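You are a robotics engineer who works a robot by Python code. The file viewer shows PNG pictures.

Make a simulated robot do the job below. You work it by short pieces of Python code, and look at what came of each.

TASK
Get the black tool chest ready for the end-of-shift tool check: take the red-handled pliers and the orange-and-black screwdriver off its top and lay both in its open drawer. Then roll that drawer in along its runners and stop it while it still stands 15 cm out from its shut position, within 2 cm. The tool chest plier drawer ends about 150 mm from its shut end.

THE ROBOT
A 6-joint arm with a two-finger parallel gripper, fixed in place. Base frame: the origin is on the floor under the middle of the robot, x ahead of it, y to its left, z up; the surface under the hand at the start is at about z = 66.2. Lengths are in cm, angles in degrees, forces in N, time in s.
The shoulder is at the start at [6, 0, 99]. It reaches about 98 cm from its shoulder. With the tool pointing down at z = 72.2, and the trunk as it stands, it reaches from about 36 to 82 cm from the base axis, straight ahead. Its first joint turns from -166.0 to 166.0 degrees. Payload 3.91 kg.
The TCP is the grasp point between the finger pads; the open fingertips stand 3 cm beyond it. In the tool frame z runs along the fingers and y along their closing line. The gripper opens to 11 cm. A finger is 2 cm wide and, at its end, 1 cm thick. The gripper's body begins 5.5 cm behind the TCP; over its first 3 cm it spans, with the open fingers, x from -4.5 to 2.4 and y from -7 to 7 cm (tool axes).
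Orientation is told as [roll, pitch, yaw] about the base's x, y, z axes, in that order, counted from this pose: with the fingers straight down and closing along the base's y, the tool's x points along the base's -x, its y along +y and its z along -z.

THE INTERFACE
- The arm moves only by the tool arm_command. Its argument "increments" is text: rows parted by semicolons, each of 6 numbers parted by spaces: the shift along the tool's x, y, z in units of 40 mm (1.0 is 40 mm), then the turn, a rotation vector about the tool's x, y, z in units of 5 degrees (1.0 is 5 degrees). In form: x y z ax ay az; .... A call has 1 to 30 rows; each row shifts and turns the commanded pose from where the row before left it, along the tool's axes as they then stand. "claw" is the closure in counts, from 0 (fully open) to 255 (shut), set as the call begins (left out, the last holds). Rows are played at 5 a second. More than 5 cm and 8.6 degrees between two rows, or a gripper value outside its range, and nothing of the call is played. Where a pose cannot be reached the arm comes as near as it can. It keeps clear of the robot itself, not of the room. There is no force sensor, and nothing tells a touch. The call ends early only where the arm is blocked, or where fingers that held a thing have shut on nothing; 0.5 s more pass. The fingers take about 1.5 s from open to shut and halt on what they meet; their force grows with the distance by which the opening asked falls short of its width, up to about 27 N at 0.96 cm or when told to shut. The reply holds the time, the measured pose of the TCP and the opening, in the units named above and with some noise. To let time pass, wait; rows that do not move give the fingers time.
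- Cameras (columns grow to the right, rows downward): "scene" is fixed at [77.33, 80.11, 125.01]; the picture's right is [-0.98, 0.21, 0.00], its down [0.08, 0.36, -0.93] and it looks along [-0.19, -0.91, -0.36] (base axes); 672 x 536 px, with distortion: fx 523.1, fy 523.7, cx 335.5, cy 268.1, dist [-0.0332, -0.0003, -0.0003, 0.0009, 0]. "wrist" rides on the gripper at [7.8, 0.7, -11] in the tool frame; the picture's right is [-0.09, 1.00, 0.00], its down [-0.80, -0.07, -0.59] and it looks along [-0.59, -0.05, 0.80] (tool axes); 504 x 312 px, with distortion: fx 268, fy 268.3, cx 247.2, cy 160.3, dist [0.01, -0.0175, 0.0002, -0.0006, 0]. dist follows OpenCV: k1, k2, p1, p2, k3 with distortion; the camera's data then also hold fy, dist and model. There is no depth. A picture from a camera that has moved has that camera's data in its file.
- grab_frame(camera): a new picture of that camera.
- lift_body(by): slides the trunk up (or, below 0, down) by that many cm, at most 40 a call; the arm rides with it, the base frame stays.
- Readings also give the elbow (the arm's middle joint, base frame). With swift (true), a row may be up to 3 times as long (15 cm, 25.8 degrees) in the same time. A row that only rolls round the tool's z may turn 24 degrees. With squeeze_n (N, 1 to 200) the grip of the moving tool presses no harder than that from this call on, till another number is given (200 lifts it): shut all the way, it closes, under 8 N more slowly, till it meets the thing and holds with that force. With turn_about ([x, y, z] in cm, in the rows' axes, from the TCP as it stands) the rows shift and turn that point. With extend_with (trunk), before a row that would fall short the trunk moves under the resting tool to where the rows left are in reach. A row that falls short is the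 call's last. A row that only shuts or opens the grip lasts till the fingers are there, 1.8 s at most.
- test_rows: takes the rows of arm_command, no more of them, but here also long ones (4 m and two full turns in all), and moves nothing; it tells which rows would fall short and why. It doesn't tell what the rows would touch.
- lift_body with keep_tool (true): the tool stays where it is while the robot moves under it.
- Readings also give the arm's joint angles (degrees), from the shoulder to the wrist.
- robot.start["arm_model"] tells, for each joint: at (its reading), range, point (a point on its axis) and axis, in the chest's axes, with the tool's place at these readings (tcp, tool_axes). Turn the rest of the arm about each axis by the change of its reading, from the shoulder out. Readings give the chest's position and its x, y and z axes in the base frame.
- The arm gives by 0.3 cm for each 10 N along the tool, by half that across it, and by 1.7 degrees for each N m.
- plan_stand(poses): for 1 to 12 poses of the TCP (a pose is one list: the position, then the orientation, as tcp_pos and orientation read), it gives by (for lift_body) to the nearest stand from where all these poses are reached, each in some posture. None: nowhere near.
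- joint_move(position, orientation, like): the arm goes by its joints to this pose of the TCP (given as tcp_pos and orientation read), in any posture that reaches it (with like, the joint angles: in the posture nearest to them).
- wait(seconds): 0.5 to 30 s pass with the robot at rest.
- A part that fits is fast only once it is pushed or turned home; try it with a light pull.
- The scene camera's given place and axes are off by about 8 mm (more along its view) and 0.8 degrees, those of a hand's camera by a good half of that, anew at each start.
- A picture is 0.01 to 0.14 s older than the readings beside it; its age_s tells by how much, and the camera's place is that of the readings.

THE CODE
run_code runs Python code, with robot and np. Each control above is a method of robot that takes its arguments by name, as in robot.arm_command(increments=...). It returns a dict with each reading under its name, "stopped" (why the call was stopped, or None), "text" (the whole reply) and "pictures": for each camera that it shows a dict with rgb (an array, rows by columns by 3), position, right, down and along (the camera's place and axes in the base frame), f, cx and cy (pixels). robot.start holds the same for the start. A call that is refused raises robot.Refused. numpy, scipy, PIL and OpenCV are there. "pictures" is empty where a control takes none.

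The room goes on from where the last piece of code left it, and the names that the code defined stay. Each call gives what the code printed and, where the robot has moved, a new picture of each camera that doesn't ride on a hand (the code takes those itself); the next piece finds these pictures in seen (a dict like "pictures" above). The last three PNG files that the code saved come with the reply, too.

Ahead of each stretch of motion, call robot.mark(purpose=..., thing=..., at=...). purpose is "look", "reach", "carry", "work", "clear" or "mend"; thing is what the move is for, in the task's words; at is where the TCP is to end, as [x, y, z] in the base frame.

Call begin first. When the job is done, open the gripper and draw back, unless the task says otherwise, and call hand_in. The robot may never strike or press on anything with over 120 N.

Request:
begin()

```text
The code runs in /workdir/runs/start0.
time_s: 0.0
tcp_pos: [47.38, 13.91, 119.0]
orientation: [0.0, 0.0, 0.0]
finger_gap: 10.98
joint angles: [-18.5, 3.8, 0.0, 90.5, 0.0, 85.7, 18.5]
elbow: [12.22, 1.98, 138.83]
trunk travel left (down, up): [-41.5, 19.5]
chest position: [-0.06, 0.05, 98.89]
chest axes: [[1.0, 0.0, -0.0001], [0.0, 1.0, 0.0], [0.0001, 0.0, 1.0]]
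at 0 s; pictures: scene
```

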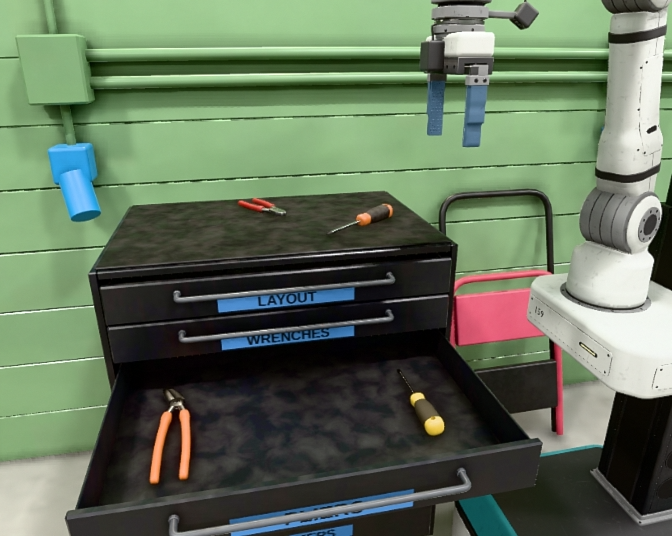

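```python
from PIL import Image
import cv2
print({k:(v if k not in('pictures',) else None) for k,v in robot.start.items()})
s=robot.grab_frame(camera="scene"); w=robot.grab_frame(camera="wrist")
S0=s['pictures']['scene']; W0=w['pictures']['wrist']
for p in (S0,W0): print({k:v for k,v in p.items() if k!='rgb'})
Image.fromarray(S0['rgb']).resize((1344,1072),Image.LANCZOS).save('s.png')
Image.fromarray(W0['rgb']).resize((1008,624),Image.LANCZOS).save('w.png')
```

```text
{'stopped': None, 'text': 'time_s: 0.0\ntcp_pos: [47.38, 13.91, 119.0]\norientation: [0.0, 0.0, 0.0]\nfinger_gap: 10.98\njoint angles: [-18.5, 3.8, 0.0, 90.5, 0.0, 85.7, 18.5]\nelbow: [12.22, 1.98, 138.83]\ntrunk travel left (down, up): [-41.5, 19.5]\nchest position: [-0.06, 0.05, 98.89]\nchest axes: [[1.0, 0.0, -0.0001], [0.0, 1.0, 0.0], [0.0001, 0.0, 1.0]]', 'time_s': 0.0, 'tcp_pos': [47.38, 13.91, 119.0], 'orientation': [0.0, 0.0, 0.0], 'finger_gap': 10.98, 'joint angles': [-18.5, 3.8, 0.0, 90.5, 0.0, 85.7, 18.5], 'elbow': [12.22, 1.98, 138.83], 'trunk travel left (down, up)': [-41.5, 19.5], 'chest position': [-0.06, 0.05, 98.89], 'chest axes': [[1.0, 0.0, -0.0001], [0.0, 1.0, 0.0], [0.0001, 0.0, 1.0]], 'pictures': None, 'arm_model': {'at': [-18.5, 3.78, 0.0, 90.49, 0.0, 85.72, 18.5], 'range': [[-164.0, 164.0], [-84.0, 118.0], [0.0, 0.0], [2.0, 147.0], [-164.0, 164.0], [-115.0, 115.0], [-172.0, 172.0]], 'point': [[5.99, 0.0, -15.98], [5.99, 0.0, 0.02], [6.74, 0.25, 11.99], [12.07, 2.03, 39.68], [23.53, 5.86, 42.57], [47.33, 13.82, 40.69], [47.33, 13.82, 33.69]], 'axis': [[0.0001, 0.0, -1.0], [-0.3172, 0.9483, 0.0], [0.0, 0.0, 0.0], [-0.3172, 0.9483, 0.0], [0.9457, 0.3164, -0.0745], [-0.3172, 0.9483, -0.0001], [0.0001, 0.0, -1.0]], 'slides': [False, False, False, False, False, False, False], 'tcp': [47.33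, 13.82, 20.19], 'tool_axes': [[-1.0, 0.0, -0.0001], [0.0, 1.0, 0.0], [0.0001, 0.0, -1.0]]}}
{'position': array([ 77.33,  80.11, 125.01]), 'right': array([-0.9783,  0.2074,  0.    ]), 'down': array([ 0.0756,  0.3565, -0.9312]), 'along': array([-0.1931, -0.911 , -0.3644]), 'f': 523.1, 'cx': 335.5, 'cy': 268.1, 'fy': 523.7, 'dist': array([-0.0332, -0.0003, -0.0003,  0.0009,  0.    ]), 'model': 'radial', 'age_s': 0.106}
{'position': array([ 39.51,  14.46, 130.05]), 'right': array([ 8.820e-02,  9.961e-01, -3.000e-04]), 'down': array([ 0.8001, -0.0707,  0.5957]), 'along': array([ 0.5932, -0.0528, -0.8032]), 'f': 268.0, 'cx': 247.2, 'cy': 160.3, 'fy': 268.3, 'dist': array([ 0.01  , -0.0175,  0.0002, -0.0006,  0.    ]), 'model': 'radial', 'age_s': 0.118}
at 0 s; pictures: s.png, w.png
```

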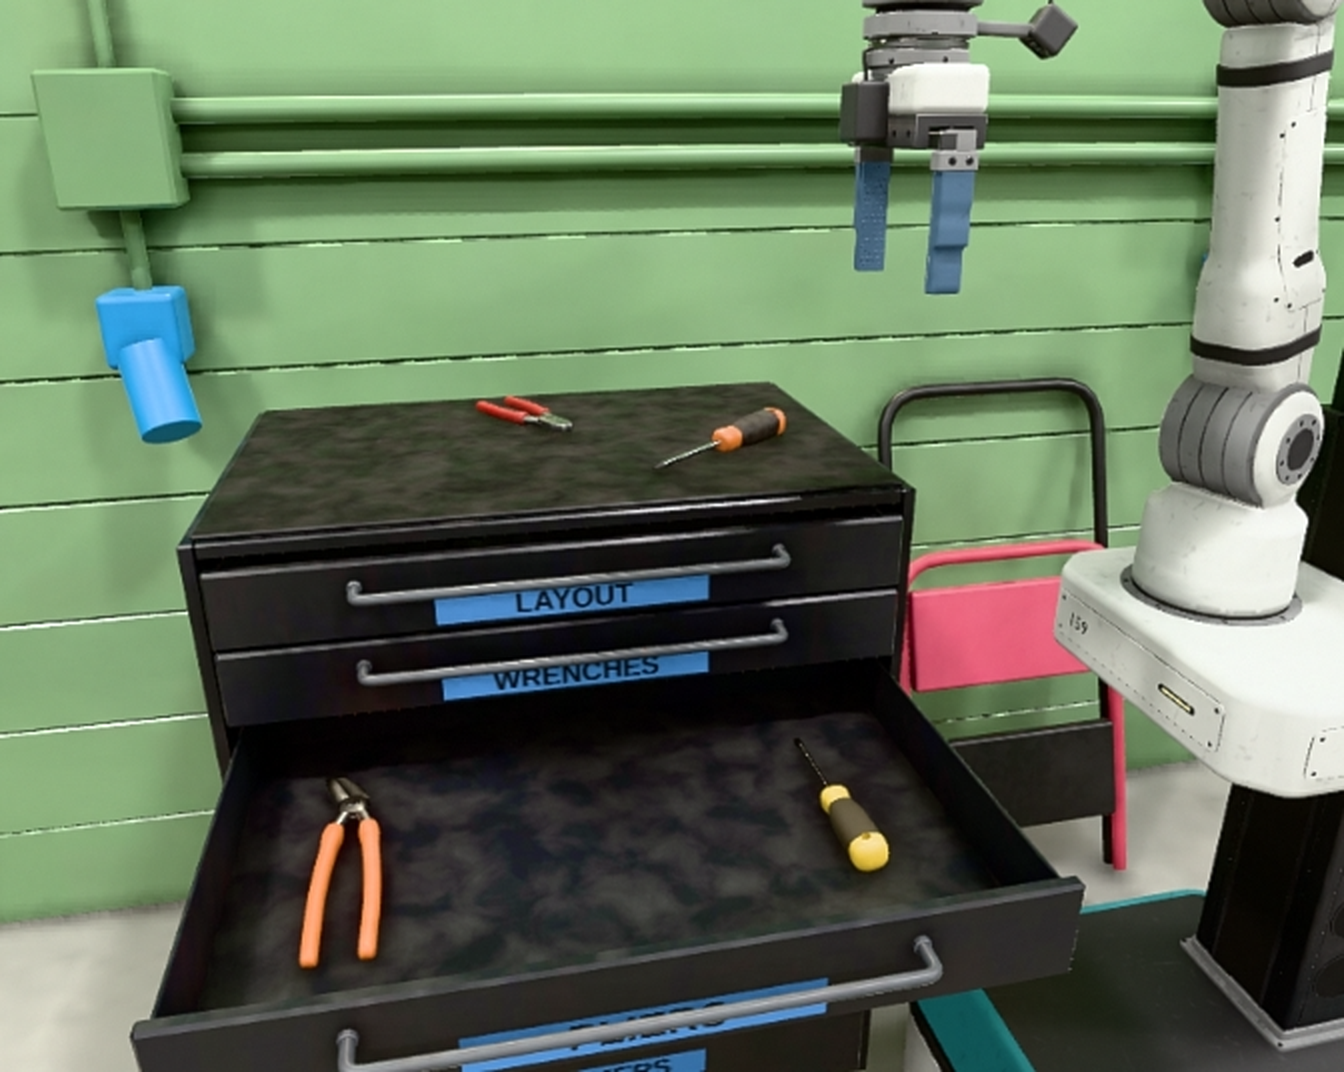

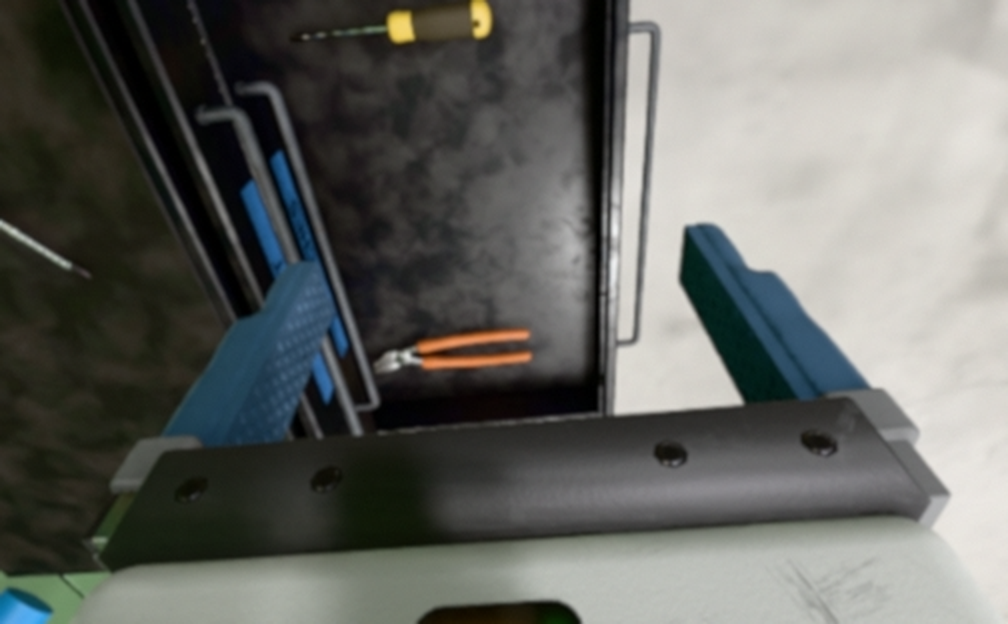

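```python
def avg(cam,n=6):
    ps=[robot.grab_frame(camera=cam)['pictures'][cam] for _ in range(n)]
    p=dict(ps[-1]); p['rgb']=np.mean([q['rgb'].astype(float) for q in ps],0).astype(np.uint8)
    for k in('position','right','down','along'): p[k]=np.mean([q[k] for q in ps],0)
    return p
def K(p): return np.array([[p['f'],0,p['cx']],[0,p.get('fy',p['f']),p['cy']],[0,0,1]])
def Rm(p): return np.array([p['right'],p['down'],p['along']],float)
def ray(p,u,v):
    x=cv2.undistortPoints(np.array([[[u,v]]],float),K(p),np.array(p['dist'],float))[0,0]
    d=Rm(p).T@np.array([x[0],x[1],1]); return np.array(p['position'],float),d/np.linalg.norm(d)
def onz(p,u,v,z):
    o,d=ray(p,u,v); return o+d*(z-o[2])/d[2]
def proj(p,X):
    X=np.atleast_2d(np.array(X,float)); c=(X-p['position'])@Rm(p).T
    return cv2.projectPoints(c,np.zeros(3),np.zeros(3),K(p),np.array(p['dist'],float))[0][:,0]
def tri(*obs):
    A=np.zeros((3,3));b=np.zeros(3);rs=[ray(*o) for o in obs]
    for o,d in rs:
        M=np.eye(3)-np.outer(d,d);A+=M;b+=M@o
    X=np.linalg.solve(A,b)
    return X.round(2),[round(float(np.linalg.norm(np.cross(X-o,d))),2) for o,d in rs]
from PIL import ImageDraw
def crop(p,box,name,k=5,gamma=1.0,step=20,pts=None):
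    im=(255*(p['rgb']/255.)**gamma).astype(np.uint8)
    x0,y0,x1,y1=box
    I=Image.fromarray(im[y0:y1,x0:x1]).resize(((x1-x0)*k,(y1-y0)*k),Image.BICUBIC)
    D=ImageDraw.Draw(I)
    for x in range((x0//step+1)*step,x1,step):
        X=(x-x0+.5)*k; D.line([X,0,X,10],fill='yellow'); D.text((X+2,10),str(x),fill='yellow')
        for y in range((y0//step+1)*step,y1,step):
            Y=(y-y0+.5)*k; D.ellipse([X-1,Y-1,X+1,Y+1],fill='cyan')
    for y in range((y0//step+1)*step,y1,step):
        Y=(y-y0+.5)*k; D.line([0,Y,10,Y],fill='yellow'); D.text((12,Y-5),str(y),fill='yellow')
    if pts is not None:
        for u,v in pts:
            X=(u-x0+.5)*k;Y=(v-y0+.5)*k; D.line([X-5,Y,X+5,Y],fill='magenta');D.line([X,Y-5,X,Y+5],fill='magenta')
    I.save(name)
S0=avg('scene');W0=avg('wrist')
crop(S0,(50,330,300,536),'a.png',5,0.65)
crop(S0,(320,310,570,536),'b.png',5,0.65)
crop(W0,(70,0,350,230),'c.png',5,0.65)
```

```text
at 0 s; pictures: a.png, b.png, c.png
```

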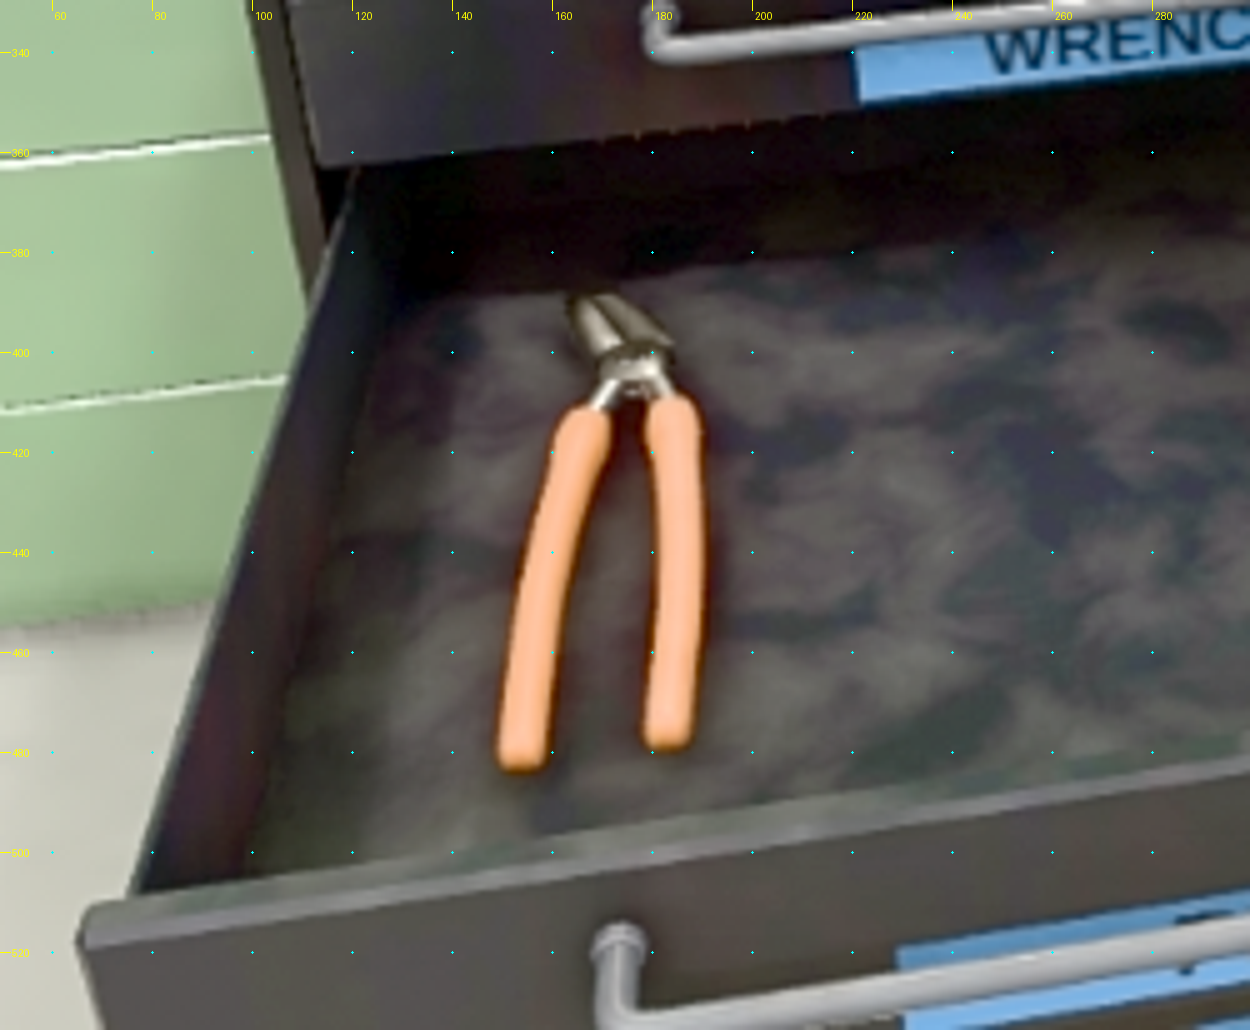

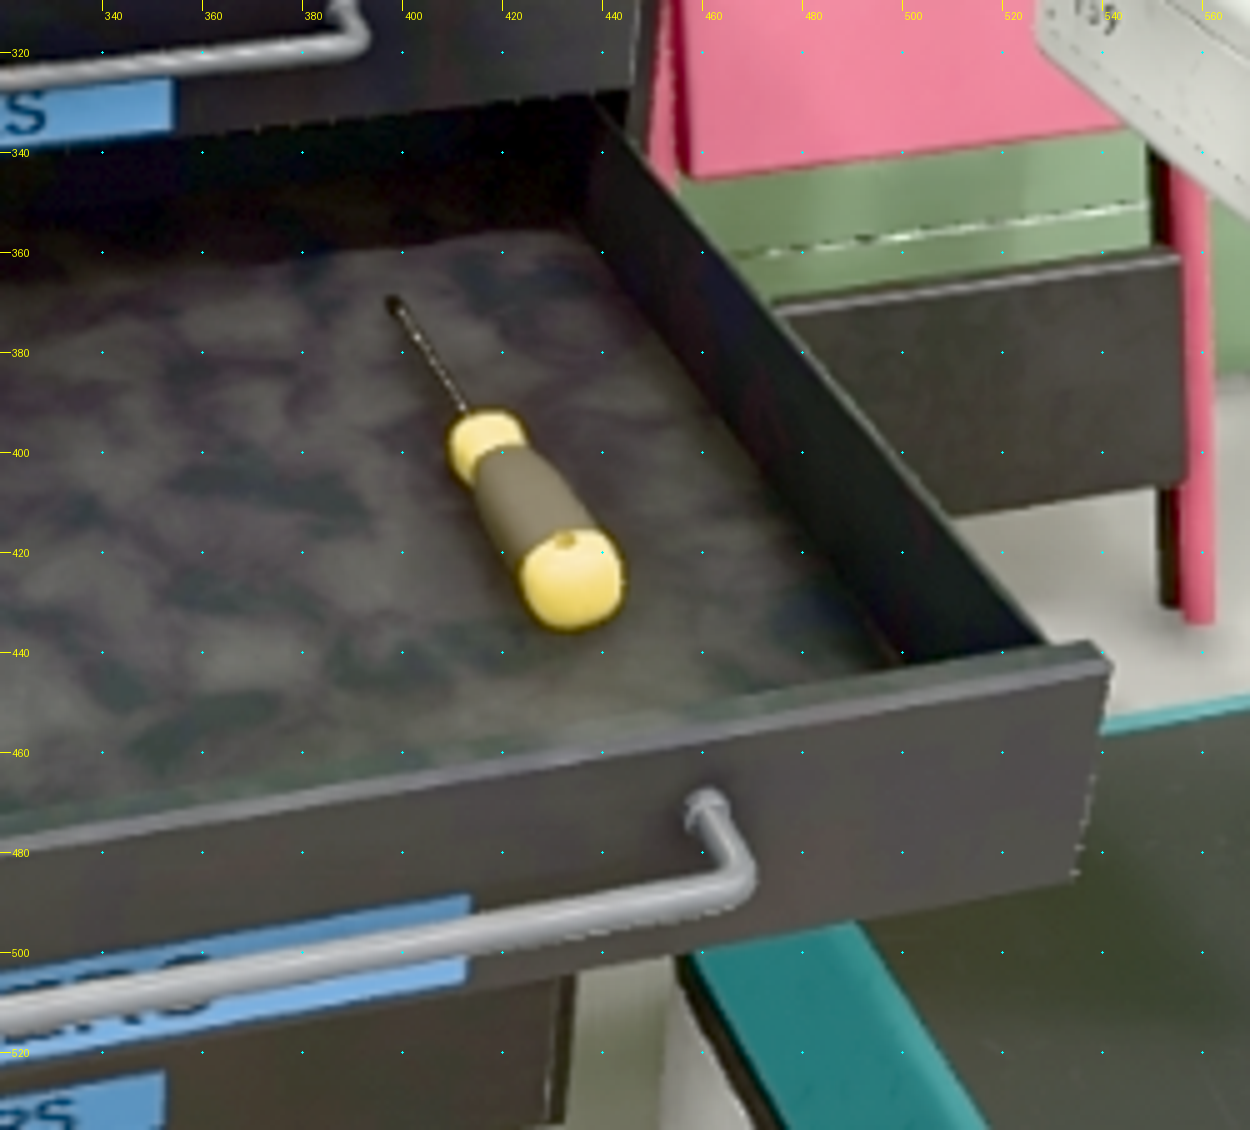

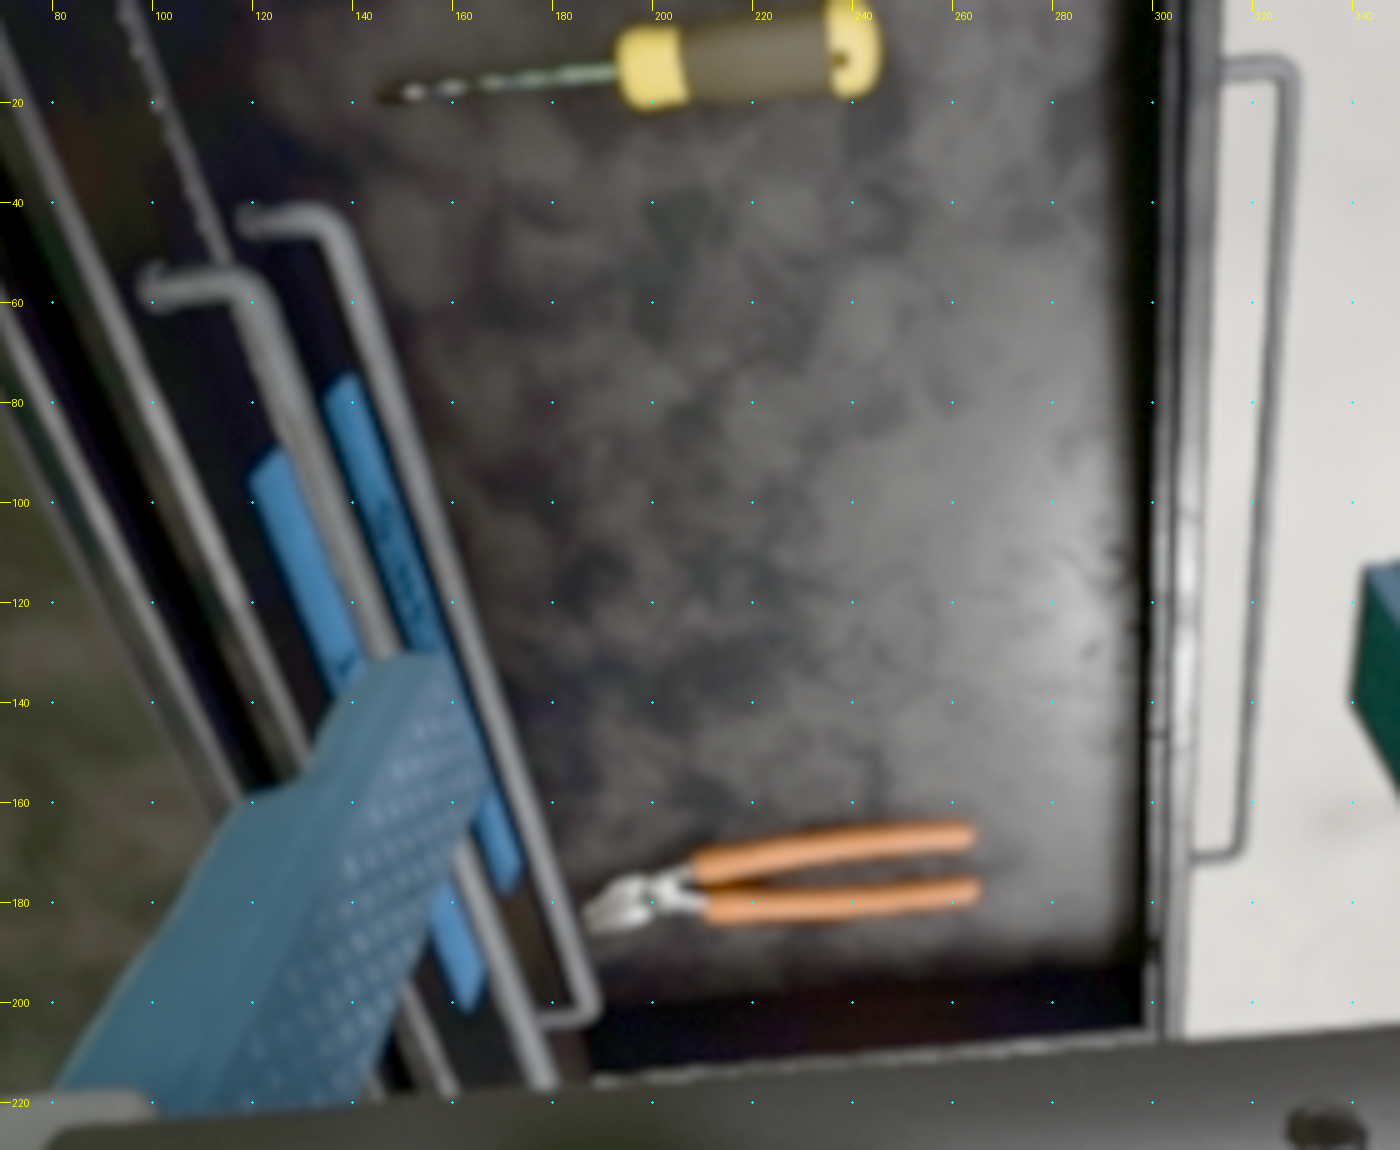

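```python
crop(S0,(220,175,470,345),'a.png',6,0.65)
crop(S0,(70,190,260,380),'b.png',6,0.65)
crop(W0,(0,0,200,230),'c.png',5,0.65)
```

```text
at 0 s; pictures: a.png, b.png, c.png
```

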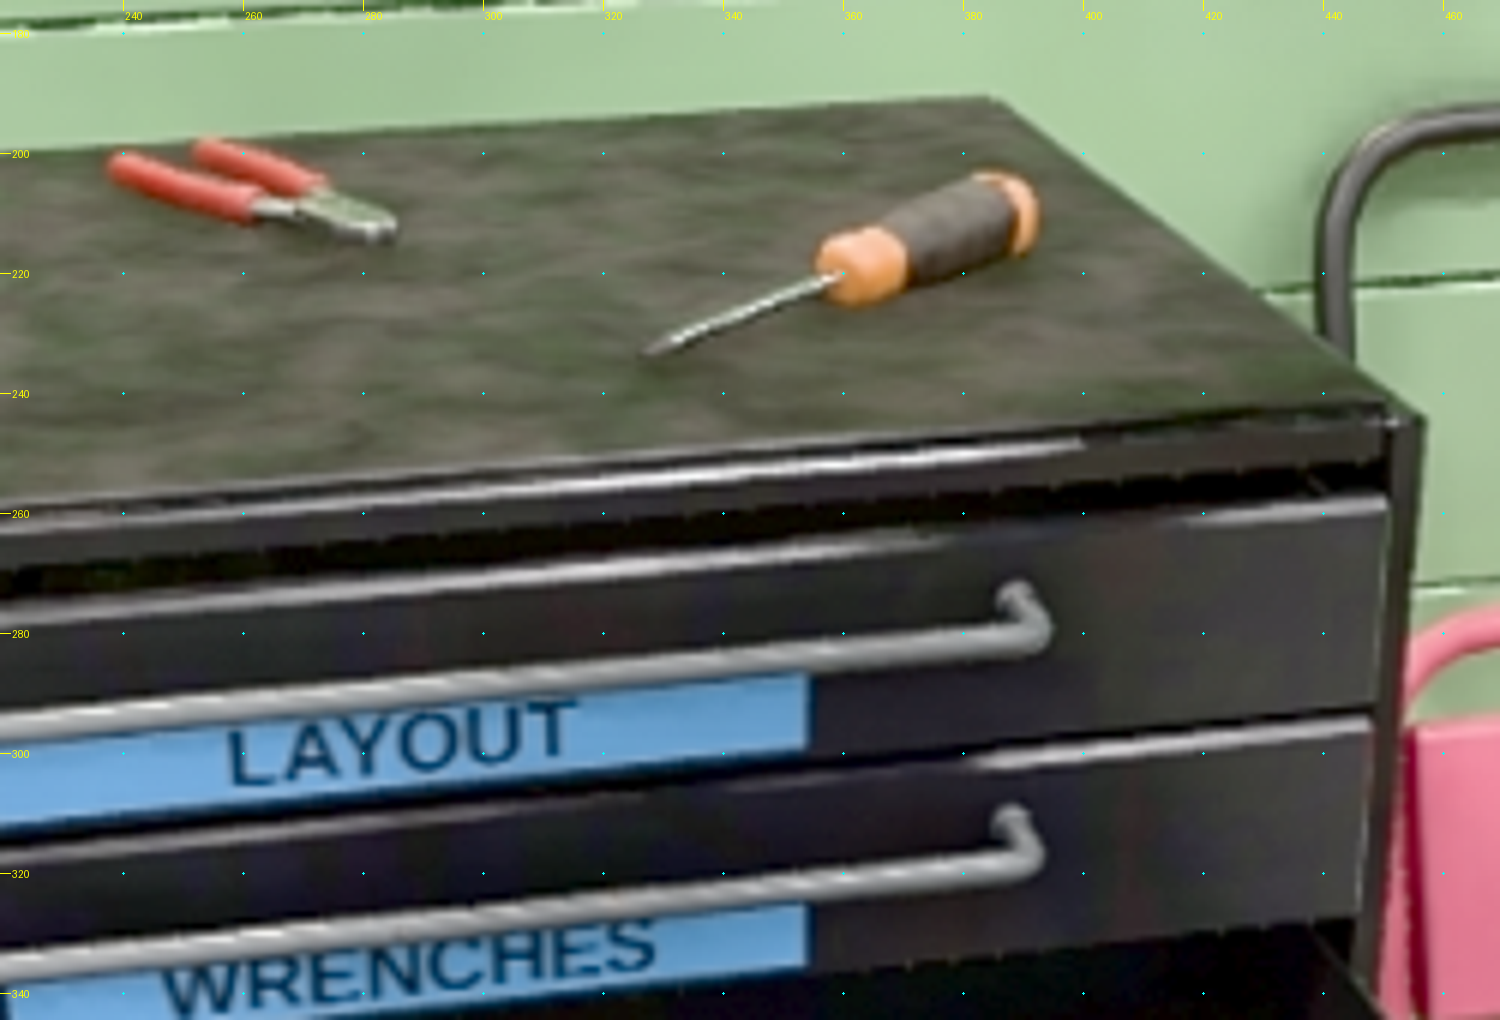

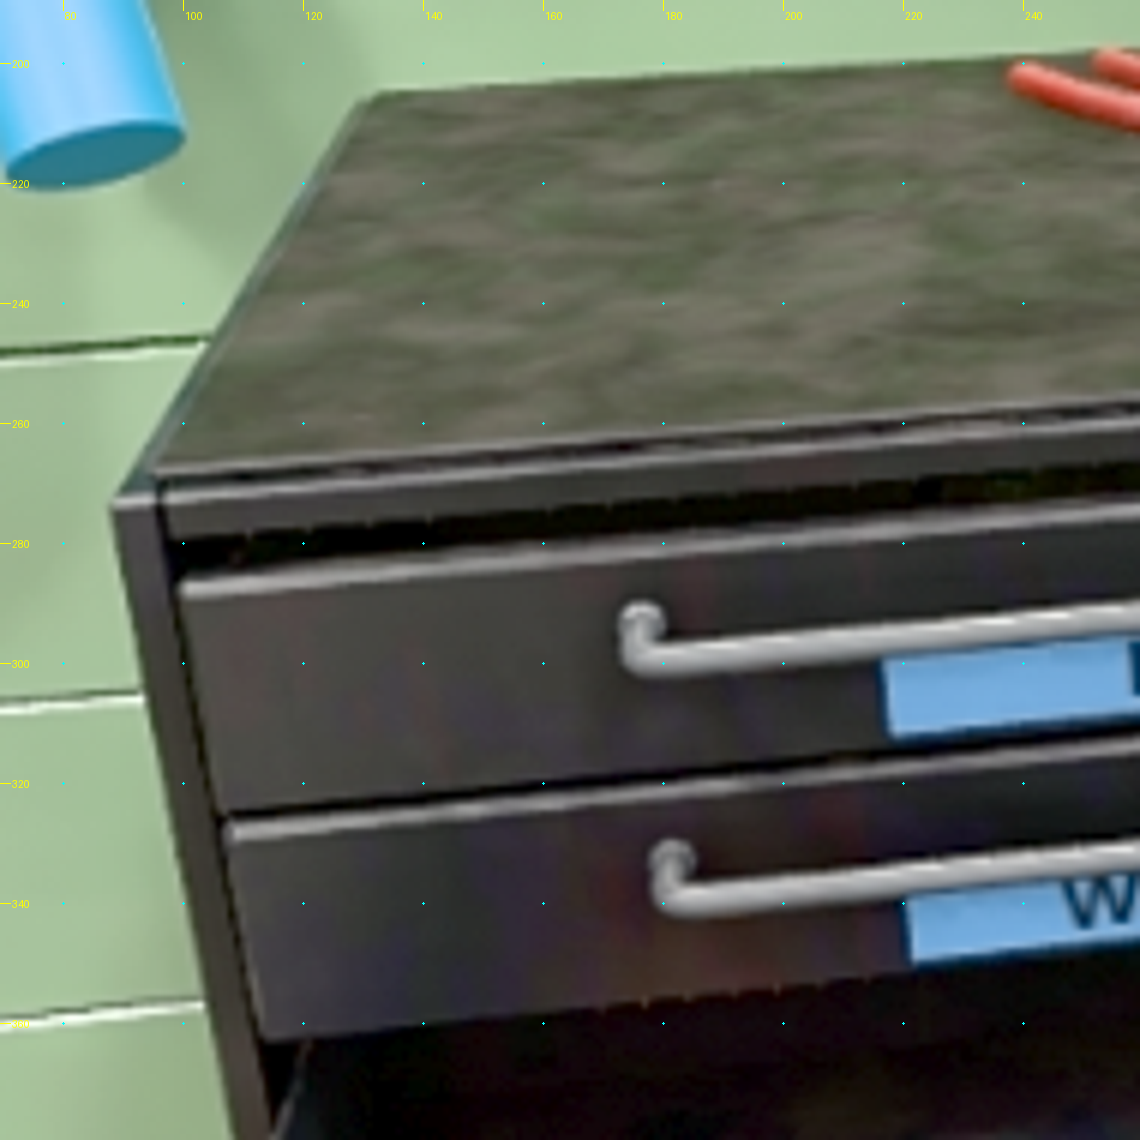

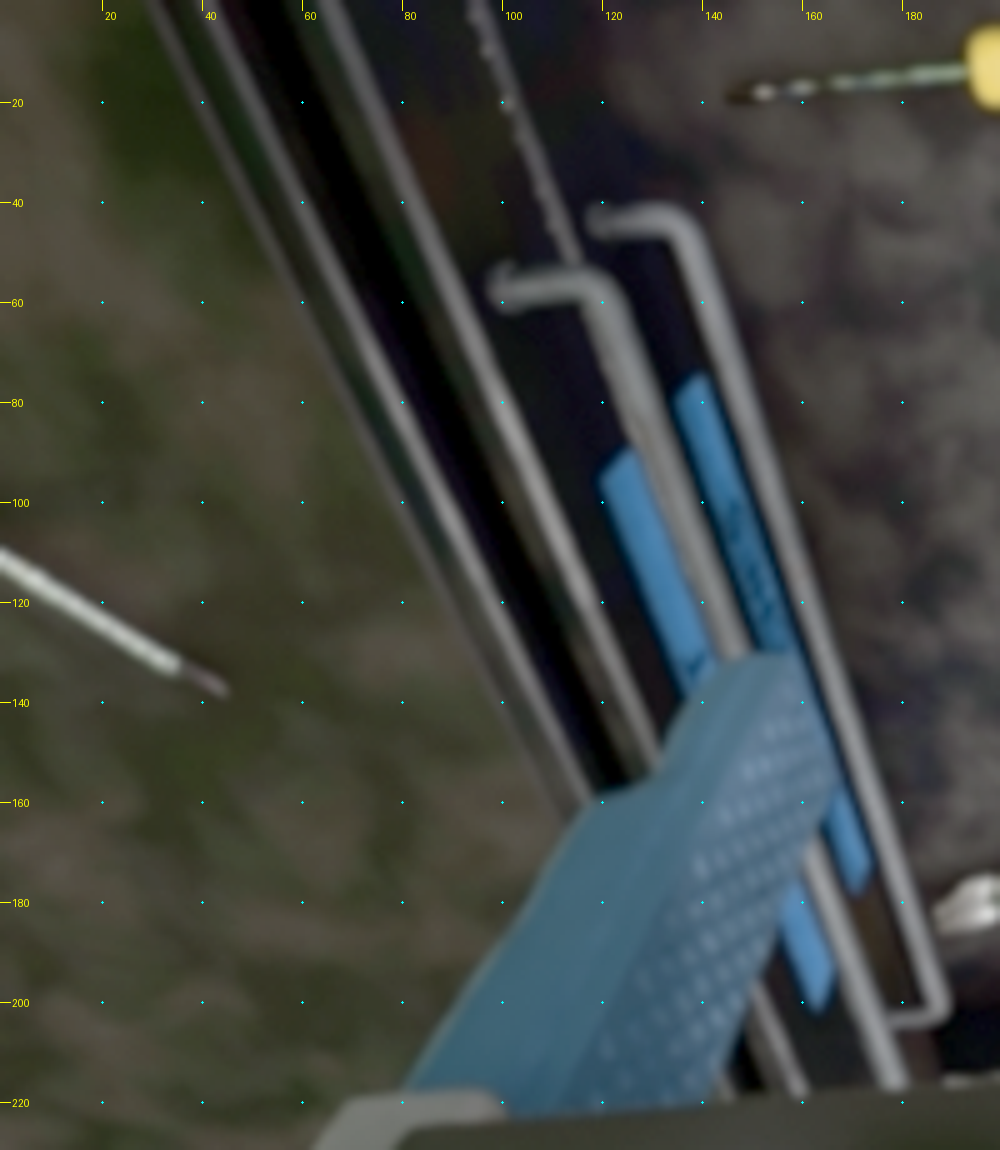

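```python
M={
'ytip':((397.5,369),(145,19)),
'yhole':((432.7,417.7),(237.6,11.6)),
'opl_near':((183,478),(263.5,166.5)),
'opl_far':((154,482.5),(264.5,177.5)),
'h3_near_corner':((467.5,485),(327,13.2)),
'h3_far_corner':((173,535),(317.5,171)),
'h2_near_base':((388,311.2),(119,44)),
'h2_near_corner':((391.5,317),(136,42.5)),
'h2_far_corner':((180.5,339.5),(188.5,203)),
'h1_near_base':((388.7,274),(100,57.5)),
'h1_near_corner':((392.5,280),(120,56)),
'lab1_near_bot':((354,299.3),(125.5,88.5)),
'lab2_near_bot':((354,335.5),(140,73.5)),
'stip':((326.5,233.3),(45,138)),
}
for k,(a,b) in M.items(): print(k,tri((S0,*a),(W0,*b)))
print(proj(S0,[[47.38,13.91+6,116],[47.38,13.91-6,116],[48.38,13.91+6.5,116],[46.38,13.91+6.5,116],[48.38,13.91-5.5,116],[46.38,13.91-5.5,116]]))
crop(S0,(400,0,560,170),'a.png',6,0.8,pts=proj(S0,[[48.38,13.91+6.5,116],[46.38,13.91+6.5,116],[48.38,13.91-5.5,116],[46.38,13.91-5.5,116]]))
crop(W0,(100,80,420,230),'b.png',4,0.8,pts=proj(W0,[[47.38+a,13.91+b,116] for a in(-1,1) for b in(-6.5,-5.5,5.5,6.5)]))
```

```text
ytip (array([46.63, -7.26, 67.33]), [0.78, 0.78])
yhole (array([46.8 , 12.16, 69.64]), [0.63, 0.63])
opl_near (array([87.61, 15.21, 67.51]), [0.66, 0.66])
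opl_far (array([91.83, 15.29, 67.52]), [0.68, 0.68])
h3_near_corner (array([48.52, 29.36, 71.39]), [0.45, 0.45])
h3_far_corner (array([87.39, 29.92, 71.86]), [0.43, 0.43])
h2_near_base (array([48.59, -8.62, 79.95]), [0.67, 0.67])
h2_near_corner (array([48.71, -5.6 , 80.09]), [0.53, 0.53])
h2_far_corner (array([87.71, -4.87, 80.4 ]), [0.71, 0.71])
h1_near_base (array([48.72, -8.5 , 87.89]), [0.62, 0.62])
h1_near_corner (array([48.86, -5.49, 87.84]), [0.53, 0.53])
lab1_near_bot (array([55.43, -8.74, 83.18]), [0.66, 0.66])
lab2_near_bot (array([55.37, -8.62, 75.35]), [0.65, 0.65])
stip (array([ 58.61, -19.12,  93.5 ]), [0.62, 0.62])
[[472.69389664 142.86624978]
 [435.37964849 131.24970164]
 [466.91643009 143.65312294]
 [482.08258176 143.22589427]
 [430.1143192  131.82339887]
 [443.28218233 131.50875745]]
at 0 s; pictures: a.png, b.png
```

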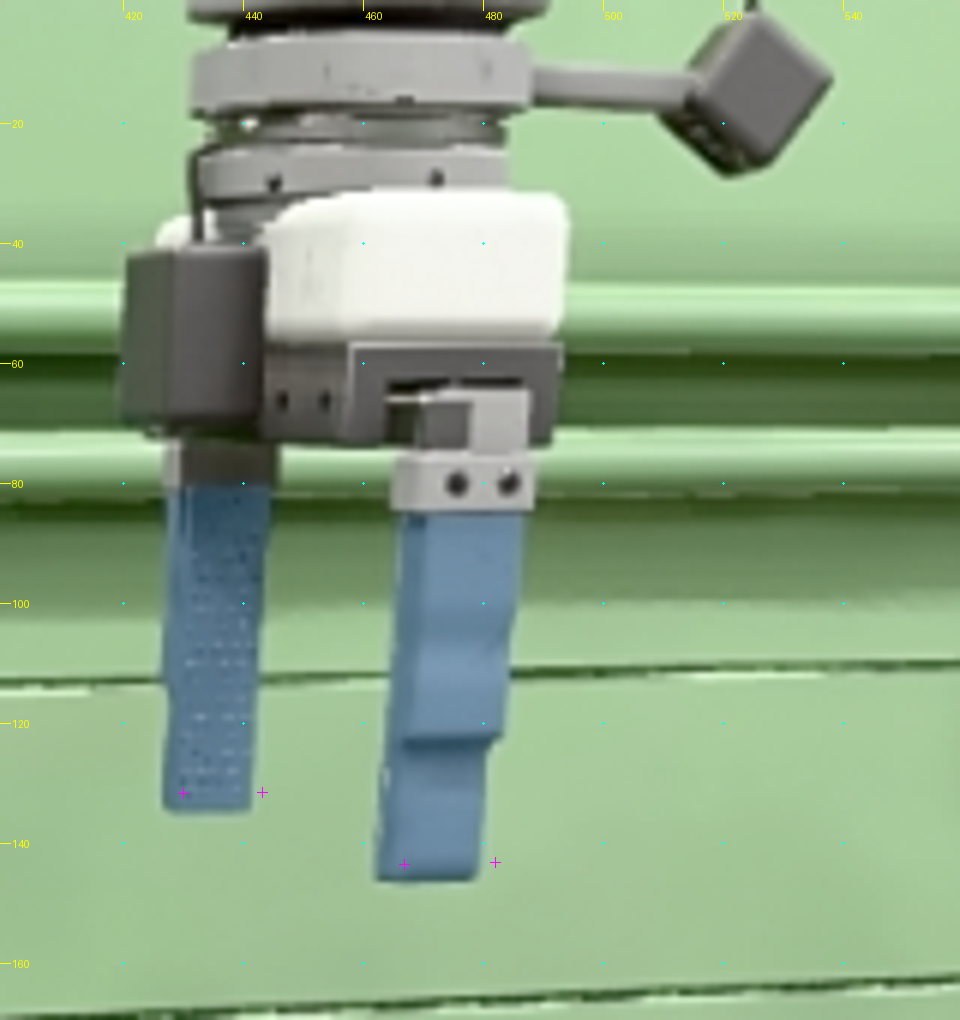

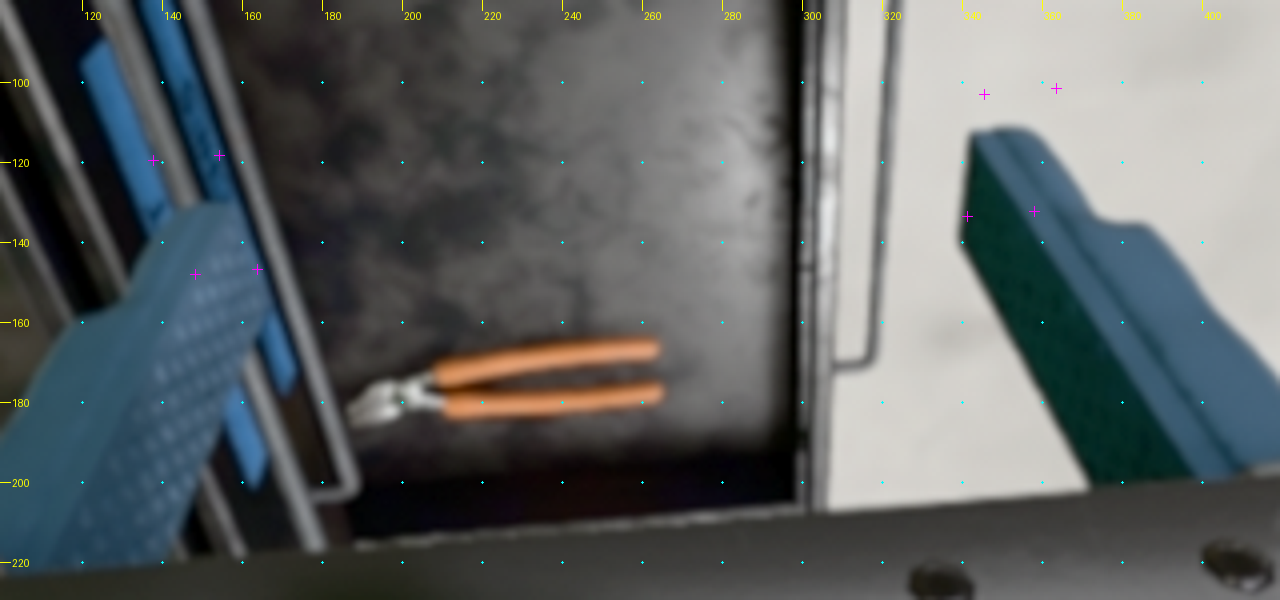

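```python
from scipy.spatial.transform import Rotation as Ro
from scipy.optimize import least_squares
R0=np.diag([-1.,1,-1])
def Rt(o): return Ro.from_euler('xyz',o,degrees=True).as_matrix()@R0
rs=[robot.grab_frame(camera='wrist') for _ in range(10)]
print(rs[0].keys(), rs[0]['text'])
P0=np.array([47.33-0.06,13.82+.05,98.89+20.19])
print(W0['position'],P0)
def adj(p,d):
    q=dict(p);R=Rm(p); q['position']=np.array(p['position'])+R.T@d[:3]
    R2=Ro.from_rotvec(np.radians(d[3:])).as_matrix()@R
    q['right'],q['down'],q['along']=R2; return q
PICS={'S0':S0,'W0':W0}
OBS={k:{'S0':a,'W0':b} for k,(a,b) in M.items()}
P0=np.array([47.34,13.87,119.04])
FIX=[('W0',P0+[0,5.5,-3],(341,126.2),1.5),('W0',P0+[0,-5.5,-3],(162.5,142.8),1.5),
     ('S0',P0+[0,6,-3],(470.5,145.7),0.8),('S0',P0+[0,-6,-3],(433.9,134),0.8)]
SAMEZ=[('opl_near','opl_far'),('h3_near_corner','h3_far_corner'),('h2_near_corner','h2_far_corner')]
SAMEXY=[('h2_near_base','h1_near_base'),('h2_near_corner','h1_near_corner'),('lab1_near_bot','lab2_near_bot')]
ZP={'ytip':(66.5,.4),'opl_near':(66.9,.4)}
def BA(verbose=True):
    global dS,dW,PT
    names=list(OBS); x0=np.concatenate([np.zeros(12)]+[tri(*[(PICS[c],*uv) for c,uv in OBS[n].items()])[0] for n in names])
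    def res(x):
        C={c:adj(p,x[:6] if c[0]=='S' else x[6:12]) for c,p in PICS.items()}
        X=dict(zip(names,x[12:].reshape(-1,3)))
        r=[x[:6]/[.5,.5,.9,.5,.5,.5],x[6:12]/[.3,.3,.4,.3,.3,.3]]
        for n in names:
            for c,uv in OBS[n].items(): r.append((proj(C[c],X[n])[0]-uv)/1.0)
        for c,P,uv,s in FIX: r.append((proj(C[c],P)[0]-uv)/s)
        for a,b in SAMEZ: r.append([(X[a][2]-X[b][2])/.1])
        for a,b in SAMEXY: r.append((X[a][:2]-X[b][:2])/.1)
        for a,(z,s) in ZP.items(): r.append([(X[a][2]-z)/s])
        return np.concatenate(r)
    o=least_squares(res,x0,loss='soft_l1',f_scale=2); dS=o.x[:6];dW=o.x[6:12];PT=dict(zip(names,o.x[12:].reshape(-1,3)))
    if verbose:
        print('cost',o.cost,dS.round(2),dW.round(2))
        for n in names: print(n,PT[n].round(2),[float(np.linalg.norm(proj(cam(c),PT[n])[0]-uv).round(1)) for c,uv in OBS[n].items()])
def cam(c): return adj(PICS[c],dS if c[0]=='S' else dW)
BA()
S=cam('S0'); zt=PT['stip'][2]-.2
for n,(u,v,h) in dict(fl=(88,272,0),fr=(457,244,0),bl=(131,205,0),br=(385,190.5,0),sd_end=(388,209.5,1.6),sd_front=(359,220.5,1.3),pl_h1=(238,201.5,.6),pl_h2=(252,199,.6),pl_tip=(283,213,.5),pl_j=(272,208.5,.6)).items(): print(n,onz(S,u,v,zt+h).round(1))
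```

```text
dict_keys(['stopped', 'text', 'taken', 'pictures']) taken
[ 39.51  14.46 130.05] [ 47.27  13.87 119.08]
cost 7.069893735338889 [ 0.36 -0.11 -0.86 -0.17  0.35 -0.38] [-0.06 -0.36 -0.49 -0.38  0.09 -0.44]
ytip [46.16 -7.73 66.77] [0.6, 0.5]
yhole [46.37 12.04 69.34] [0.4, 0.4]
opl_near [87.78 14.85 66.87] [0.1, 0.1]
opl_far [92.08 14.92 66.87] [0.1, 0.1]
h3_near_corner [48.15 29.44 71.19] [0.3, 0.3]
h3_far_corner [87.63 29.67 71.21] [0.4, 0.7]
h2_near_base [48.19 -8.96 79.76] [0.4, 0.5]
h2_near_corner [48.31 -5.89 79.92] [0.2, 0.8]
h2_far_corner [87.89 -5.58 79.93] [0.1, 0.0]
h1_near_base [48.22 -8.94 87.71] [0.1, 0.6]
h1_near_corner [48.35 -5.87 87.67] [0.3, 0.5]
lab1_near_bot [55.03 -9.16 82.97] [0.2, 0.3]
lab2_near_bot [55.02 -9.15 74.95] [0.2, 0.2]
stip [ 58.26 -19.85  93.3 ] [0.1, 0.1]
fl [102.   -8.4  93.1]
fr [34.9 -8.  93.1]
bl [101.9 -55.6  93.1]
br [ 35.  -55.5  93.1]
sd_end [ 42.  -30.   94.7]
sd_front [ 50.4 -23.8  94.4]
pl_h1 [ 75.2 -50.1  93.7]
pl_h2 [ 71.6 -51.9  93.7]
pl_tip [ 65.3 -36.7  93.6]
pl_j [ 67.4 -41.   93.7]
at 0 s; pictures: none, as the robot has not moved
```

```python
from scipy.spatial.transform import Slerp
from scipy.ndimage import gaussian_filter1d
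CUR=[P0.copy(),Rt([0,0,0])]
def plan(wps,start=None,v=4.0,w=7.0,blend=3.0,acc=1.3):
    p0,r0=start or CUR
    P=[np.array(p0,float)]+[np.array(a,float) for a,b in wps]; Rs=[r0]+[Rt(b) if np.ndim(b)==1 else b for a,b in wps]
    RR=Ro.from_matrix(np.array(Rs))
    L=[max(np.linalg.norm(P[i+1]-P[i]),np.degrees((RR[i].inv()*RR[i+1]).magnitude())*v/w,1e-3) for i in range(len(P)-1)]
    s=np.concatenate([[0],np.cumsum(L)]);N=800;ss=np.linspace(0,s[-1],N)
    rv=(Slerp(s,RR)(ss)*RR[0].inv()).as_rotvec()
    Q=np.column_stack([np.interp(ss,s,np.array(P)[:,i]) for i in range(3)]+[rv])
    if len(wps)>1 and blend>0:
        E=np.vstack([2*Q[0]-Q[:0:-1],Q,2*Q[-1]-Q[-2::-1]]); Q=gaussian_filter1d(E,blend/2/(s[-1]/N),axis=0)[N-1:2*N-1]
    sm=(ss[1:]+ss[:-1])/2; vel=np.minimum(v,np.sqrt(2*acc*np.minimum(sm,s[-1]-sm)))
    t=np.concatenate([[0],np.cumsum(np.diff(ss)/vel)]);n=max(1,int(np.ceil(t[-1])))
    T=np.linspace(0,t[-1],n+1);Qs=np.column_stack([np.interp(T,t,Q[:,i]) for i in range(6)])
    poses=[(q[:3],(Ro.from_rotvec(q[3:])*RR[0]).as_matrix()) for q in Qs];rows=[]
    for (a,A),(b,B) in zip(poses,poses[1:]):
        rows.append(np.concatenate([A.T@(b-a)/4,np.degrees(Ro.from_matrix(A.T@B).as_rotvec())/5]))
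    return rows,poses
def txt(rows): return '; '.join(' '.join('%.5f'%x for x in r) for r in rows)
def go(wps,claw=None,kw={},**k):
    global CUR,last
    rows,poses=plan(wps,**k); assert len(rows)<=30,len(rows)
    a=dict(increments=txt(rows),**kw)
    if claw is not None:a['claw']=claw
    last=robot.arm_command(**a); print(len(rows),'rows; aim',poses[-1][0].round(2)); print(last['stopped'],last['text'])
    CUR=list(poses[-1]) if not last['stopped'] else [np.array(last['tcp_pos']),Rt(last['orientation'])]
    return last
def gap(c): return int(round(255*(1-c/11)))
o1=[0,-17,-60]; tipc=np.array([70,-45,93.5]); z=Rt(o1)[:,2]
g1=tipc-3*z; pre1=g1-8*z
print(g1,pre1)
rows,_=plan([(pre1,o1),(g1,o1)]);print(len(rows)); print(robot.test_rows(increments=txt(rows))['text'])
```

```text
[ 69.56144244 -44.24039603  96.36891427] [ 68.39195562 -42.21478544 104.01935232]
21
every row is in reach
at 0 s; pictures: scene
```

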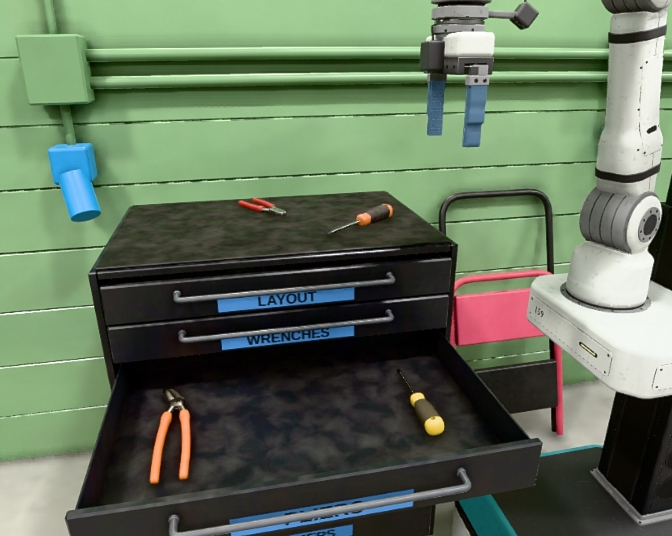

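```python
robot.mark(purpose="reach",thing="red-handled pliers",at=g1.round(1).tolist())
go([(pre1-4*z,o1),(pre1,o1)],claw=gap(8.5),blend=6)
PICS['W1']=avg('wrist');PICS['S1']=avg('scene')
crop(PICS['W1'],(0,0,504,312),'a.png',3,0.7)
crop(PICS['S1'],(200,100,340,240),'b.png',8,0.7,step=10)
```

```text
19 rows; aim [ 68.39 -42.21 104.02]
None time_s: 4.2
tcp_pos: [68.35, -42.28, 104.06]
orientation: [0.0, -17.1, -59.7]
finger_gap: 8.51
joint angles: [32.0, 49.5, 0.0, 43.9, -8.3, 71.6, 29.3]
elbow: [33.92, -17.28, 121.96]
joints allow a turn about the tool's z of: [140.0, -200.0]
trunk travel left (down, up): [-41.5, 19.5]
chest position: [-0.06, 0.05, 98.9]
chest axes: [[1.0, 0.0, -0.0001], [0.0, 1.0, 0.0001], [0.0001, -0.0001, 1.0]]
at 4 s; pictures: scene, a.png, b.png
```

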